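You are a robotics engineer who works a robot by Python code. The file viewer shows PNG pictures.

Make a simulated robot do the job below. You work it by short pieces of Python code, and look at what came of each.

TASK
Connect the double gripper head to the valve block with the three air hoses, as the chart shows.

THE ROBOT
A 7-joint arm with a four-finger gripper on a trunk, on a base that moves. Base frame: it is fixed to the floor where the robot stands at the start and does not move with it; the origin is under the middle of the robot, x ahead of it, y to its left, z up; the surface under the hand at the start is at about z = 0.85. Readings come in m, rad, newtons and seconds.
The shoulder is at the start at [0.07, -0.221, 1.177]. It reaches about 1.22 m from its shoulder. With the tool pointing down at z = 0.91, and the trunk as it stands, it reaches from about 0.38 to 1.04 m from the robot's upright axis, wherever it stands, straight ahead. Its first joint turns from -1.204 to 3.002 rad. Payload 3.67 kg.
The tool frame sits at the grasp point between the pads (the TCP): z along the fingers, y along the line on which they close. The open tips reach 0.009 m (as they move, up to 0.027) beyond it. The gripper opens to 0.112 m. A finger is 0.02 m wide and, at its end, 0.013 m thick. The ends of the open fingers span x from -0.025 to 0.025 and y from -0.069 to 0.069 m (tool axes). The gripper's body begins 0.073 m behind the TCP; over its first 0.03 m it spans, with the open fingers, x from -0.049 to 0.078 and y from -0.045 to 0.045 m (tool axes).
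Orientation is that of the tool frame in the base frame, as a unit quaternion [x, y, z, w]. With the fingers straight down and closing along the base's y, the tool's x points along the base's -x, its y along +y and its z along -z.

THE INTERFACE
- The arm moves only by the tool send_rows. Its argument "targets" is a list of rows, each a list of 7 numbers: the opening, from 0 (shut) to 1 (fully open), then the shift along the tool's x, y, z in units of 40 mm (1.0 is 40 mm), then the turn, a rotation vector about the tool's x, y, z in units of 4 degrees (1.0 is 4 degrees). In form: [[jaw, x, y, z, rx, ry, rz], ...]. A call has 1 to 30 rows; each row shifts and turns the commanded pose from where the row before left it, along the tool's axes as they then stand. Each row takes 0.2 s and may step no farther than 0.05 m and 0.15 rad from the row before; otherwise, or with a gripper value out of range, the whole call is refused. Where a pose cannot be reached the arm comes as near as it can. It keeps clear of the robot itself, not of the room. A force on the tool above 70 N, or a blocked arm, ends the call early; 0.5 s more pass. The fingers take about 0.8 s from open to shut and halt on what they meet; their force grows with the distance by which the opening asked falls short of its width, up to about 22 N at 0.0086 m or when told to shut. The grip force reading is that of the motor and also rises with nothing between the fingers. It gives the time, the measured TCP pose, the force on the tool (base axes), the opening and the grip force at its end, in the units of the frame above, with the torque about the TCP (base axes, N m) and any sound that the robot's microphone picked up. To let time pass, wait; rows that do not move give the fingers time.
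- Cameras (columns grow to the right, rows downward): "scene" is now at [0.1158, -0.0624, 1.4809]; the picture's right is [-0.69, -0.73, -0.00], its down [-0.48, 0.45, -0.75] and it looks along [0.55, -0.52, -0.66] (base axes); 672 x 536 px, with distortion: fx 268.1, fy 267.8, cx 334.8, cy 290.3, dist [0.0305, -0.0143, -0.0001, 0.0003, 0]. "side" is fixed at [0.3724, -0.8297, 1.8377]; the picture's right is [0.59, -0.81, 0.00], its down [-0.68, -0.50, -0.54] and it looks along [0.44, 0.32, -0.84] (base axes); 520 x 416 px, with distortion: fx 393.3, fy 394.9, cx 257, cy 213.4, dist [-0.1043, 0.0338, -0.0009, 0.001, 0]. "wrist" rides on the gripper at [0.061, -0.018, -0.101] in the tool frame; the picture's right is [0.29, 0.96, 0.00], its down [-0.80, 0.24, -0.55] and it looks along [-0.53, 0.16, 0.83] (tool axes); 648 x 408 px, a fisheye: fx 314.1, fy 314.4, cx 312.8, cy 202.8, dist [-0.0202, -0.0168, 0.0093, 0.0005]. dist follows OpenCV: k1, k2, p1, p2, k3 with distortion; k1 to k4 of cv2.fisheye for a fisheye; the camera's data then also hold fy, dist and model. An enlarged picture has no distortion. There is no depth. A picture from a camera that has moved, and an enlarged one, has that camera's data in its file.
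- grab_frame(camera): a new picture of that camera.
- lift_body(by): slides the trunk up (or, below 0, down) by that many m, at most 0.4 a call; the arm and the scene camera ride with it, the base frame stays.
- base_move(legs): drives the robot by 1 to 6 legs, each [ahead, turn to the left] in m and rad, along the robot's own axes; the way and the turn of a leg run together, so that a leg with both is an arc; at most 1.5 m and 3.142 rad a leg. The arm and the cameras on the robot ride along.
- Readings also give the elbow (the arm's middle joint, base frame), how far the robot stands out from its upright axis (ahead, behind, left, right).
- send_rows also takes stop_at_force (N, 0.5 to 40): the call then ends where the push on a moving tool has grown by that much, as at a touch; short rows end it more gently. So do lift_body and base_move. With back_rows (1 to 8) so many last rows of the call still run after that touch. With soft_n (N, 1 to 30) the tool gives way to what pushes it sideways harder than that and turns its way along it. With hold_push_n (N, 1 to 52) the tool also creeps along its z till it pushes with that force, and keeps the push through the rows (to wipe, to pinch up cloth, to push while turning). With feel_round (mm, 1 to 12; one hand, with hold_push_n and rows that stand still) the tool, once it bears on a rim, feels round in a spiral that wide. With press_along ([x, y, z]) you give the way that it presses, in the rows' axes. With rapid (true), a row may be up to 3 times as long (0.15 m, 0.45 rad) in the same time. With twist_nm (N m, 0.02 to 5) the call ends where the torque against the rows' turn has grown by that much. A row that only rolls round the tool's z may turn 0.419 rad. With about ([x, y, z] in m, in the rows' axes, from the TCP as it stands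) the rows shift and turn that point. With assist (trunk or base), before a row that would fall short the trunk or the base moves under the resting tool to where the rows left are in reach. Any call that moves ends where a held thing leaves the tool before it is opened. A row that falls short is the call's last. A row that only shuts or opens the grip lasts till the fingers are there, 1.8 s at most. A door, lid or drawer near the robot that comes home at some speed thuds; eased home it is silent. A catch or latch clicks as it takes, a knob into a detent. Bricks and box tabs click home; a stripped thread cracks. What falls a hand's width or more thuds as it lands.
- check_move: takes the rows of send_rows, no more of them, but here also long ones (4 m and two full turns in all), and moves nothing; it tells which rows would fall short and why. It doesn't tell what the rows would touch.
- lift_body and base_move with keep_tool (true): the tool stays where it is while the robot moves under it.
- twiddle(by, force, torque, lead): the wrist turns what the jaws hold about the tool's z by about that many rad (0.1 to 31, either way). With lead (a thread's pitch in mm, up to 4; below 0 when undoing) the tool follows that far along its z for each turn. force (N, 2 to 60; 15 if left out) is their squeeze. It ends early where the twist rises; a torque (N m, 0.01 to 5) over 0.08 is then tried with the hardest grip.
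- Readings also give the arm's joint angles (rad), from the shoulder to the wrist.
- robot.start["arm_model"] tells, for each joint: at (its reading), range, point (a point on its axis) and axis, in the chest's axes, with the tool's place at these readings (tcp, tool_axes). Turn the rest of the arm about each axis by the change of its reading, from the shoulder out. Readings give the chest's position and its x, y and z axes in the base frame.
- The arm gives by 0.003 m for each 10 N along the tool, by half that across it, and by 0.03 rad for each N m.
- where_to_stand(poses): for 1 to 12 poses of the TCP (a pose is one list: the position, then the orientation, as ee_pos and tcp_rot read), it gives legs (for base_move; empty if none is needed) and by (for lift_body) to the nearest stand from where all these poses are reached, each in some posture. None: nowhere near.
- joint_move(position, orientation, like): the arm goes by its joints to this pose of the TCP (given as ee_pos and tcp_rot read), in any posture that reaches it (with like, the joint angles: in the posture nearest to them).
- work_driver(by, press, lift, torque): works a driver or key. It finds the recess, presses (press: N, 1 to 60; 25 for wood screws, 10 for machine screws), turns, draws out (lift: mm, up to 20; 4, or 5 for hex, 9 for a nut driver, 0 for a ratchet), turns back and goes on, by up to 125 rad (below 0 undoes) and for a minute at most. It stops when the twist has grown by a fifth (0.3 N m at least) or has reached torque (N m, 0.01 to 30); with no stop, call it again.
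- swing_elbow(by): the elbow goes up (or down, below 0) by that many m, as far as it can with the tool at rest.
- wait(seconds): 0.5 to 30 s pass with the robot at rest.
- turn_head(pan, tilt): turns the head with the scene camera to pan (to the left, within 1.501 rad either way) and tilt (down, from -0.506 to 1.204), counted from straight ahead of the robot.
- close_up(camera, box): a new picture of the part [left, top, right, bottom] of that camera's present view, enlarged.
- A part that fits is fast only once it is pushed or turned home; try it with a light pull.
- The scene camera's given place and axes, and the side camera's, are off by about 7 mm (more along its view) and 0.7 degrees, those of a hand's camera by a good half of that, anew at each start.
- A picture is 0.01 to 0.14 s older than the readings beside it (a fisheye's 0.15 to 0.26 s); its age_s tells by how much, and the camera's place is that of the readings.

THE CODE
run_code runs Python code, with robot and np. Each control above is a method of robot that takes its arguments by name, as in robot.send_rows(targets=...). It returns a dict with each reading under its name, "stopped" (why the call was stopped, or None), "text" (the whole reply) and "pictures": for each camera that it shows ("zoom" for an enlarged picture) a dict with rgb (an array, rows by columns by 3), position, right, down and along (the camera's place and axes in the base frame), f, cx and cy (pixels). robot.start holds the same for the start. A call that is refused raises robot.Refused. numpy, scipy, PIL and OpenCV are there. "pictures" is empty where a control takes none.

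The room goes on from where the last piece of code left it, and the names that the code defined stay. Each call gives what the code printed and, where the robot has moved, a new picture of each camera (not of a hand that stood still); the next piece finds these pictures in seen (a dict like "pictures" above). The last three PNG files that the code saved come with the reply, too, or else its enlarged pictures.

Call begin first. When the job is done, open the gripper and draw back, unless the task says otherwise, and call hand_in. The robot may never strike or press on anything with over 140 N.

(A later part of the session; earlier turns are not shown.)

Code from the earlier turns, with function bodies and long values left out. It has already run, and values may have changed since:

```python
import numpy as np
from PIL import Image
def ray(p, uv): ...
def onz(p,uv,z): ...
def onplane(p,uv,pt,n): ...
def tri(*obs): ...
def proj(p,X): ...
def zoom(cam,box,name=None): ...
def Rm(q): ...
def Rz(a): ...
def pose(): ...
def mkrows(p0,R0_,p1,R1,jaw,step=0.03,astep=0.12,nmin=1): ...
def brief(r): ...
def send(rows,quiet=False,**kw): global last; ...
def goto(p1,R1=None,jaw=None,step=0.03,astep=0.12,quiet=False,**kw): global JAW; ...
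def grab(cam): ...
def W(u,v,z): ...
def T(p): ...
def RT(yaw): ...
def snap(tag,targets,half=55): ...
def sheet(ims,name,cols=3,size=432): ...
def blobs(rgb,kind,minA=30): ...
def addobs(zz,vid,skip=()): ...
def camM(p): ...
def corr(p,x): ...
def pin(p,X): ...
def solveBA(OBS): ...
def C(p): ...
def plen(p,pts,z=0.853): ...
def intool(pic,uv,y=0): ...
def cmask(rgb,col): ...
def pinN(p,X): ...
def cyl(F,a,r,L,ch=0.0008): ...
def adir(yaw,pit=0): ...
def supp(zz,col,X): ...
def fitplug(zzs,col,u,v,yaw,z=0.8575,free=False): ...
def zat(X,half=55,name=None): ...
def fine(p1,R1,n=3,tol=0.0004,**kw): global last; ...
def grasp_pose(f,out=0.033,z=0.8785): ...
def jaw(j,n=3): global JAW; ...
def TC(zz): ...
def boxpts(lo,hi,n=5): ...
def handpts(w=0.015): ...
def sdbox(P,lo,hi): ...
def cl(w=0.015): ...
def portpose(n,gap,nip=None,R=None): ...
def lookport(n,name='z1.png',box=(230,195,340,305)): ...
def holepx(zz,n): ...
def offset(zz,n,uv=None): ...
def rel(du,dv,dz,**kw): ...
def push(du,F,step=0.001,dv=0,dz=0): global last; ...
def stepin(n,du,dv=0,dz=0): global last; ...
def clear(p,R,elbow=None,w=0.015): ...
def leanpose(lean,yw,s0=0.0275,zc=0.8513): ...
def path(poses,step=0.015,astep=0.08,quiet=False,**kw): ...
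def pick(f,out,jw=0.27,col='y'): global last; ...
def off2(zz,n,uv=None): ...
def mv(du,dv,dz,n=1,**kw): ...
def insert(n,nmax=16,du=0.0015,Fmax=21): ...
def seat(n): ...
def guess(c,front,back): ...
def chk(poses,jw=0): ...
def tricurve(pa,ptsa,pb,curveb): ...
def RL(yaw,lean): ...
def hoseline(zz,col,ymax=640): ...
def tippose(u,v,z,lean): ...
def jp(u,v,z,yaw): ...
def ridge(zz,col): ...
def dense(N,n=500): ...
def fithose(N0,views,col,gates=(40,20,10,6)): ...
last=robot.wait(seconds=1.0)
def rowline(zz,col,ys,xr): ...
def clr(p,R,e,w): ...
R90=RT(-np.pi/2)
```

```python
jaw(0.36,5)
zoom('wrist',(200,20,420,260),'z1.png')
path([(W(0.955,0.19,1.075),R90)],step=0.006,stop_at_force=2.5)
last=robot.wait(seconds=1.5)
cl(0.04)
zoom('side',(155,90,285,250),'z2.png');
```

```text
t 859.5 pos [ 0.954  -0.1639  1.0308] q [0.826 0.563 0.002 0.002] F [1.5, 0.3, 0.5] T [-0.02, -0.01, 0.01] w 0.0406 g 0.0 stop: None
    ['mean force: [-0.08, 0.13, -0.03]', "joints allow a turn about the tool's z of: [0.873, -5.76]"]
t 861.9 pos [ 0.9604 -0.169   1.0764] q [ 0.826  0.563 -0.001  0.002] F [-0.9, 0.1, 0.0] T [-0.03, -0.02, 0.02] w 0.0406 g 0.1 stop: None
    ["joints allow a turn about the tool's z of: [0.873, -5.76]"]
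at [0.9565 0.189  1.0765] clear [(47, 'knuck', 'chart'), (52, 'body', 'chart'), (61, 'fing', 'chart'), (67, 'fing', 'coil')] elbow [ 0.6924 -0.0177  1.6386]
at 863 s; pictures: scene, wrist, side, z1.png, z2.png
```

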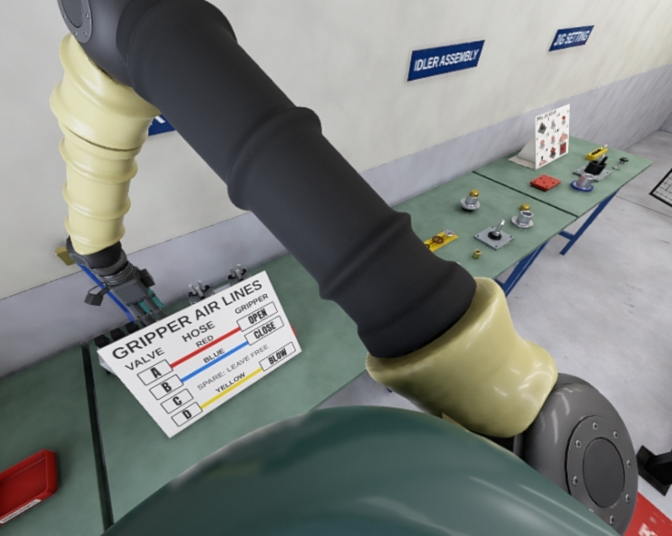

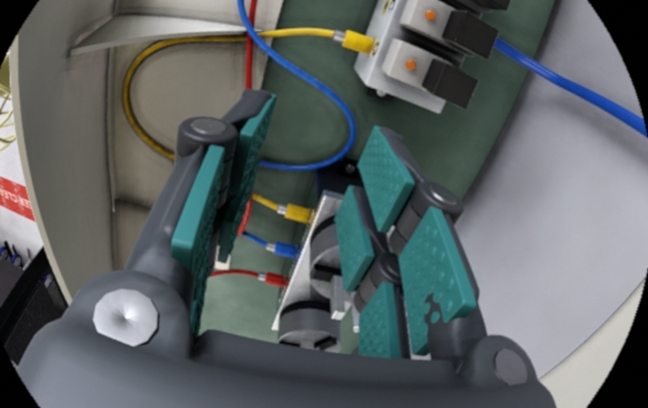

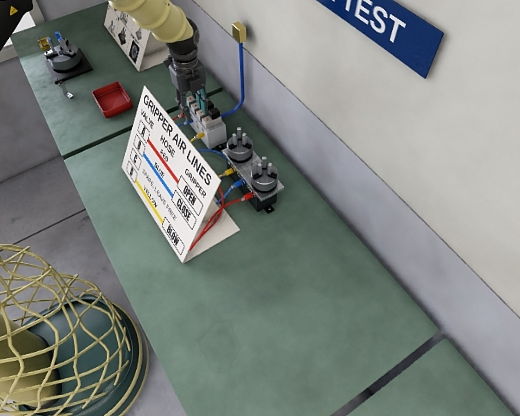

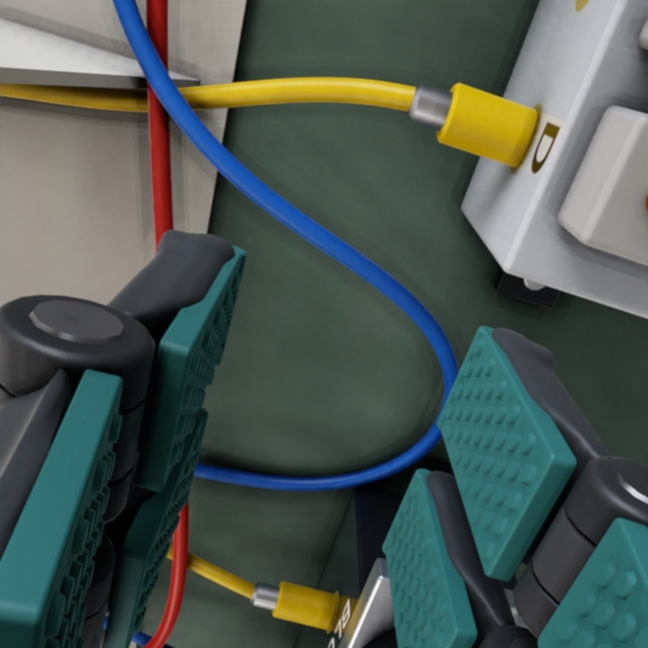

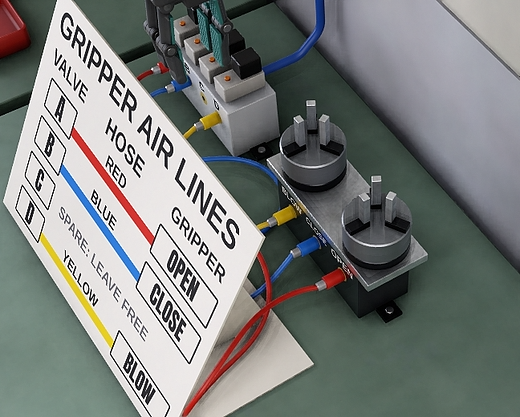

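```python
goto(W(0.965,0.19,1.20),R90,step=0.02,quiet=True)
jaw(1.0,4)
goto(W(0.95,0.30,1.21),R90,step=0.02,quiet=True); last=robot.wait(seconds=1.0)
zat(W(0.92,0.14,0.88),150,'z1.png')
path([(W(0.968,0.27,1.20),RT(-0.7)),(W(0.968,0.27,1.18),RT(0))],step=0.02,astep=0.12,quiet=True); last=robot.wait(seconds=1.0)
zat(W(0.97,0.30,0.90),75,'z2.png')
goto(W(0.955,-0.01,1.18),step=0.025,quiet=True); last=robot.wait(seconds=1.0)
zat(W(0.97,0.0,0.90),70,'z3.png')
cl(0.112)
```

```text
t 866.6 pos [ 0.9693 -0.1691  1.2003] q [ 0.823  0.568 -0.002 -0.003] F [-0.6, 0.9, 0.2] T [0.04, -0.02, -0.01] w 0.1118 g 0.0 stop: None
    ['mean force: [-0.08, 0.0, -0.1]', "joints allow a turn about the tool's z of: [0.873, -5.76]"]
at [ 0.9556 -0.0114  1.1774] clear [(62, 'fing', 'chart'), (87, 'knuck', 'chart'), (118, 'fing', 'jawL'), (119, 'fing', 'jawR')] elbow [ 0.6661 -0.2862  1.6639]
at 878 s; pictures: scene, wrist, side, z1.png, z2.png, z3.png
```

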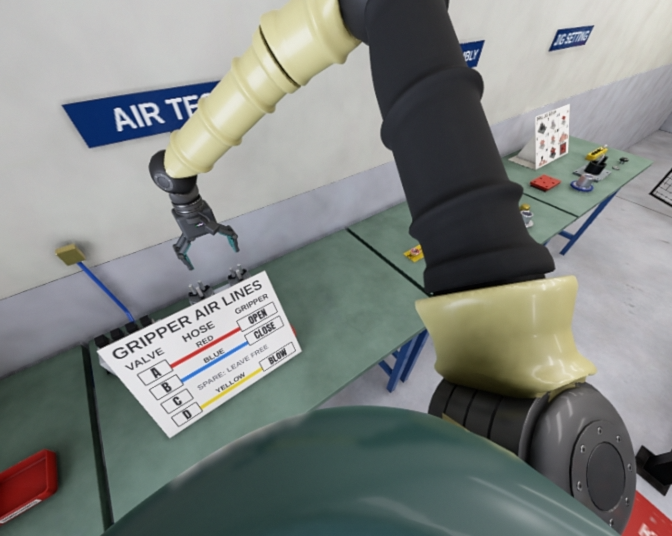

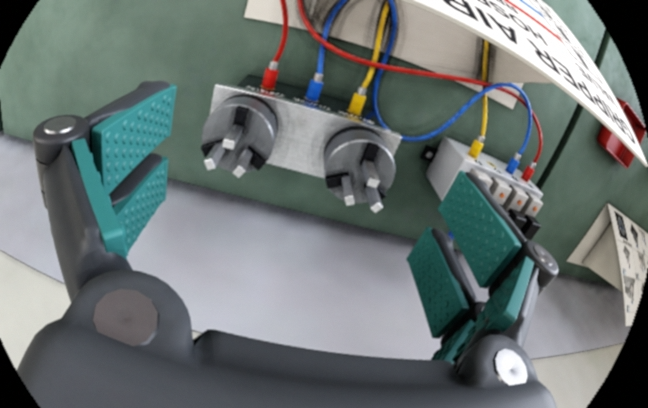

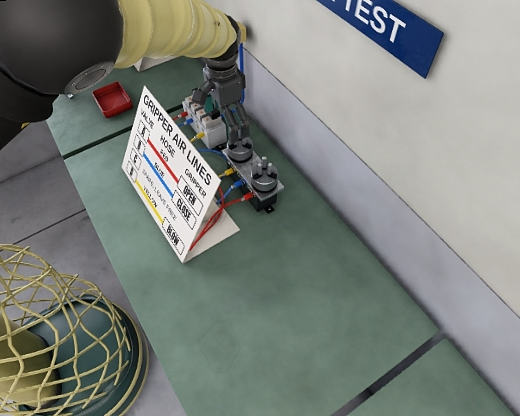

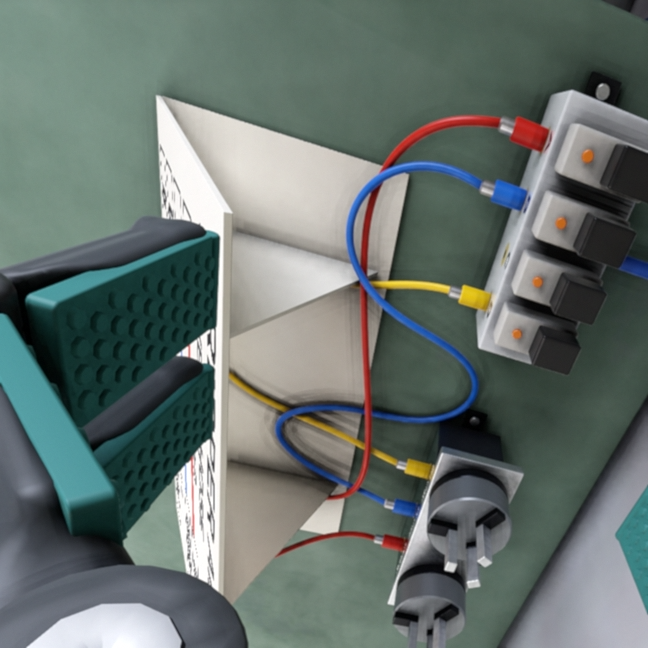

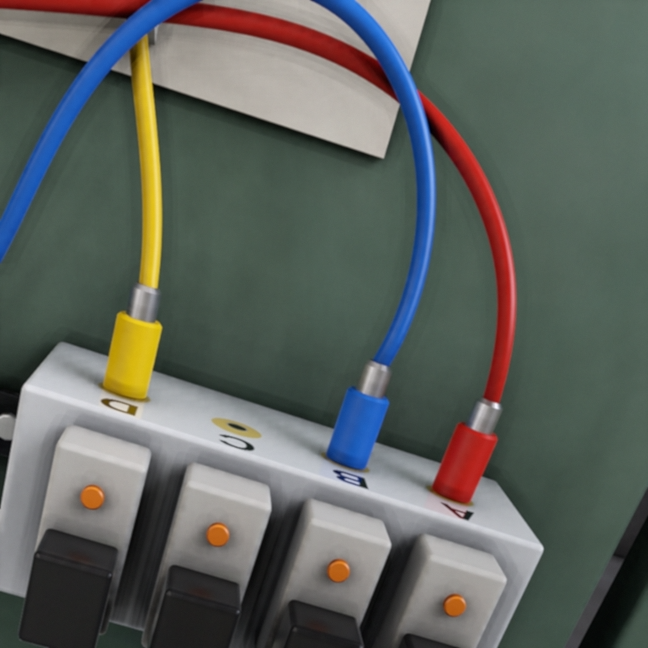

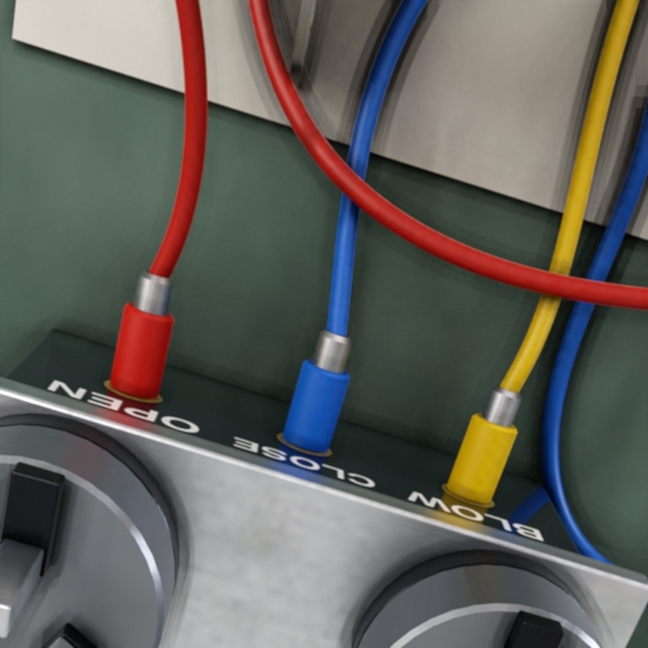

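```python
chk([(W(0.955,-0.05,1.25),RT(0)),(W(0.72,-0.2,1.26),RT(0))],1)
path([(W(0.955,-0.05,1.25),RT(0)),(W(0.72,-0.2,1.26),RT(0))],step=0.025)
last=robot.wait(seconds=5)
cl(0.112); print(last['gripper_width'])
s1=grab('side')
s0=robot.start['pictures']['side']['rgb']
Image.fromarray(np.hstack([s0,s1['rgb']])).save('z1.png')
zoom('side',(115,75,295,275),'z2.png');
```

```text
4 every row is in reach
t 881.7 pos [ 0.599  -0.4484  1.2578] q [0.183 0.983 0.001 0.001] F [0.1, -0.3, -0.4] T [0.02, 0.01, 0.0] w 0.1118 g 0.1 stop: None
    ["joints allow a turn about the tool's z of: [3.665, -4.014]"]
at [ 0.7204 -0.2022  1.2579] clear [(178, 'fing', 'chart'), (202, 'knuck', 'chart'), (255, 'body', 'chart'), (255, 'box', 'chart')] elbow [ 0.4172 -0.4956  1.7148]
0.1118
at 887 s; pictures: scene, wrist, side, z1.png, z2.png
```

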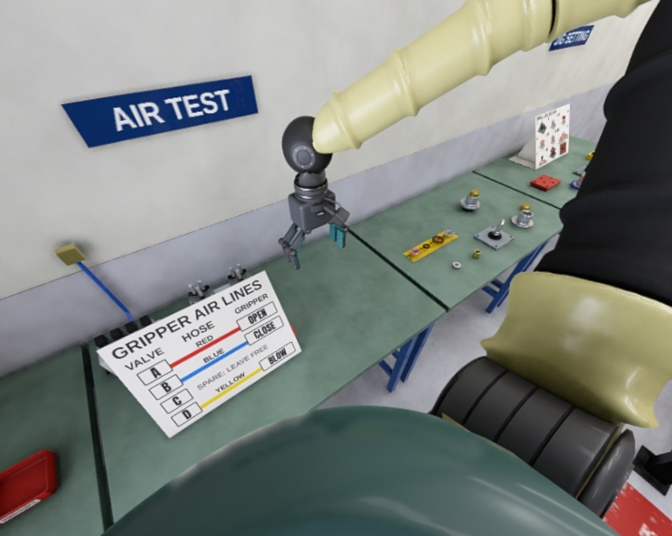

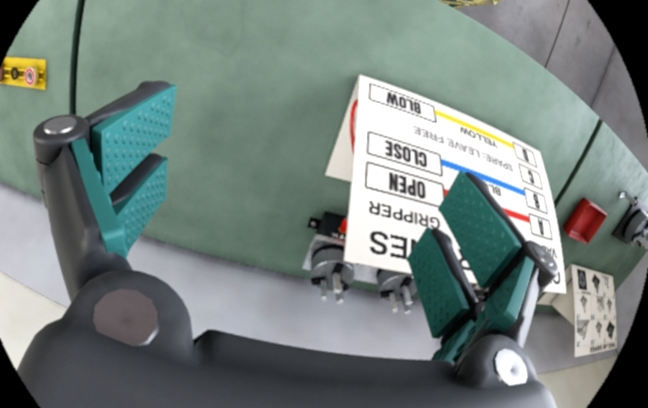

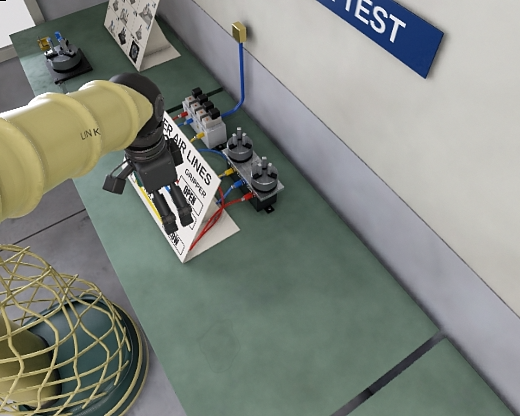

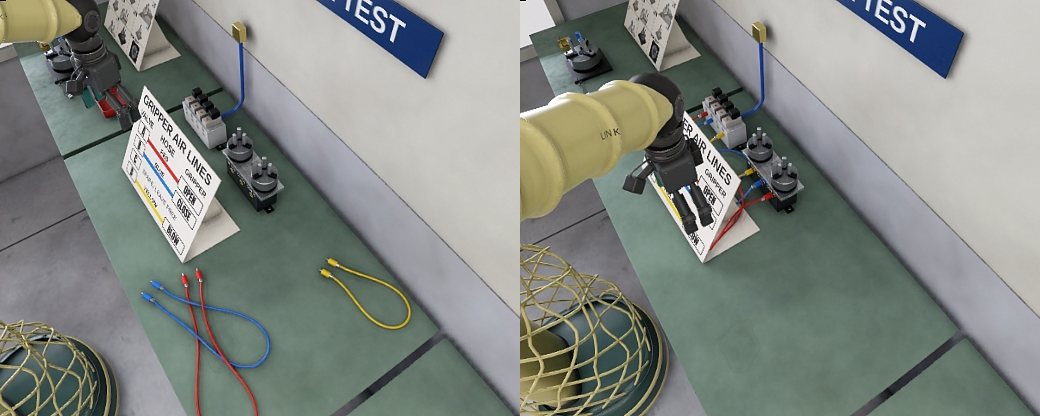

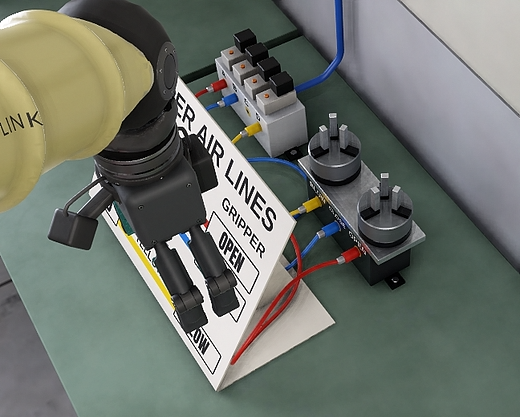

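Request:
hand_in()

```text
Handed in.
```

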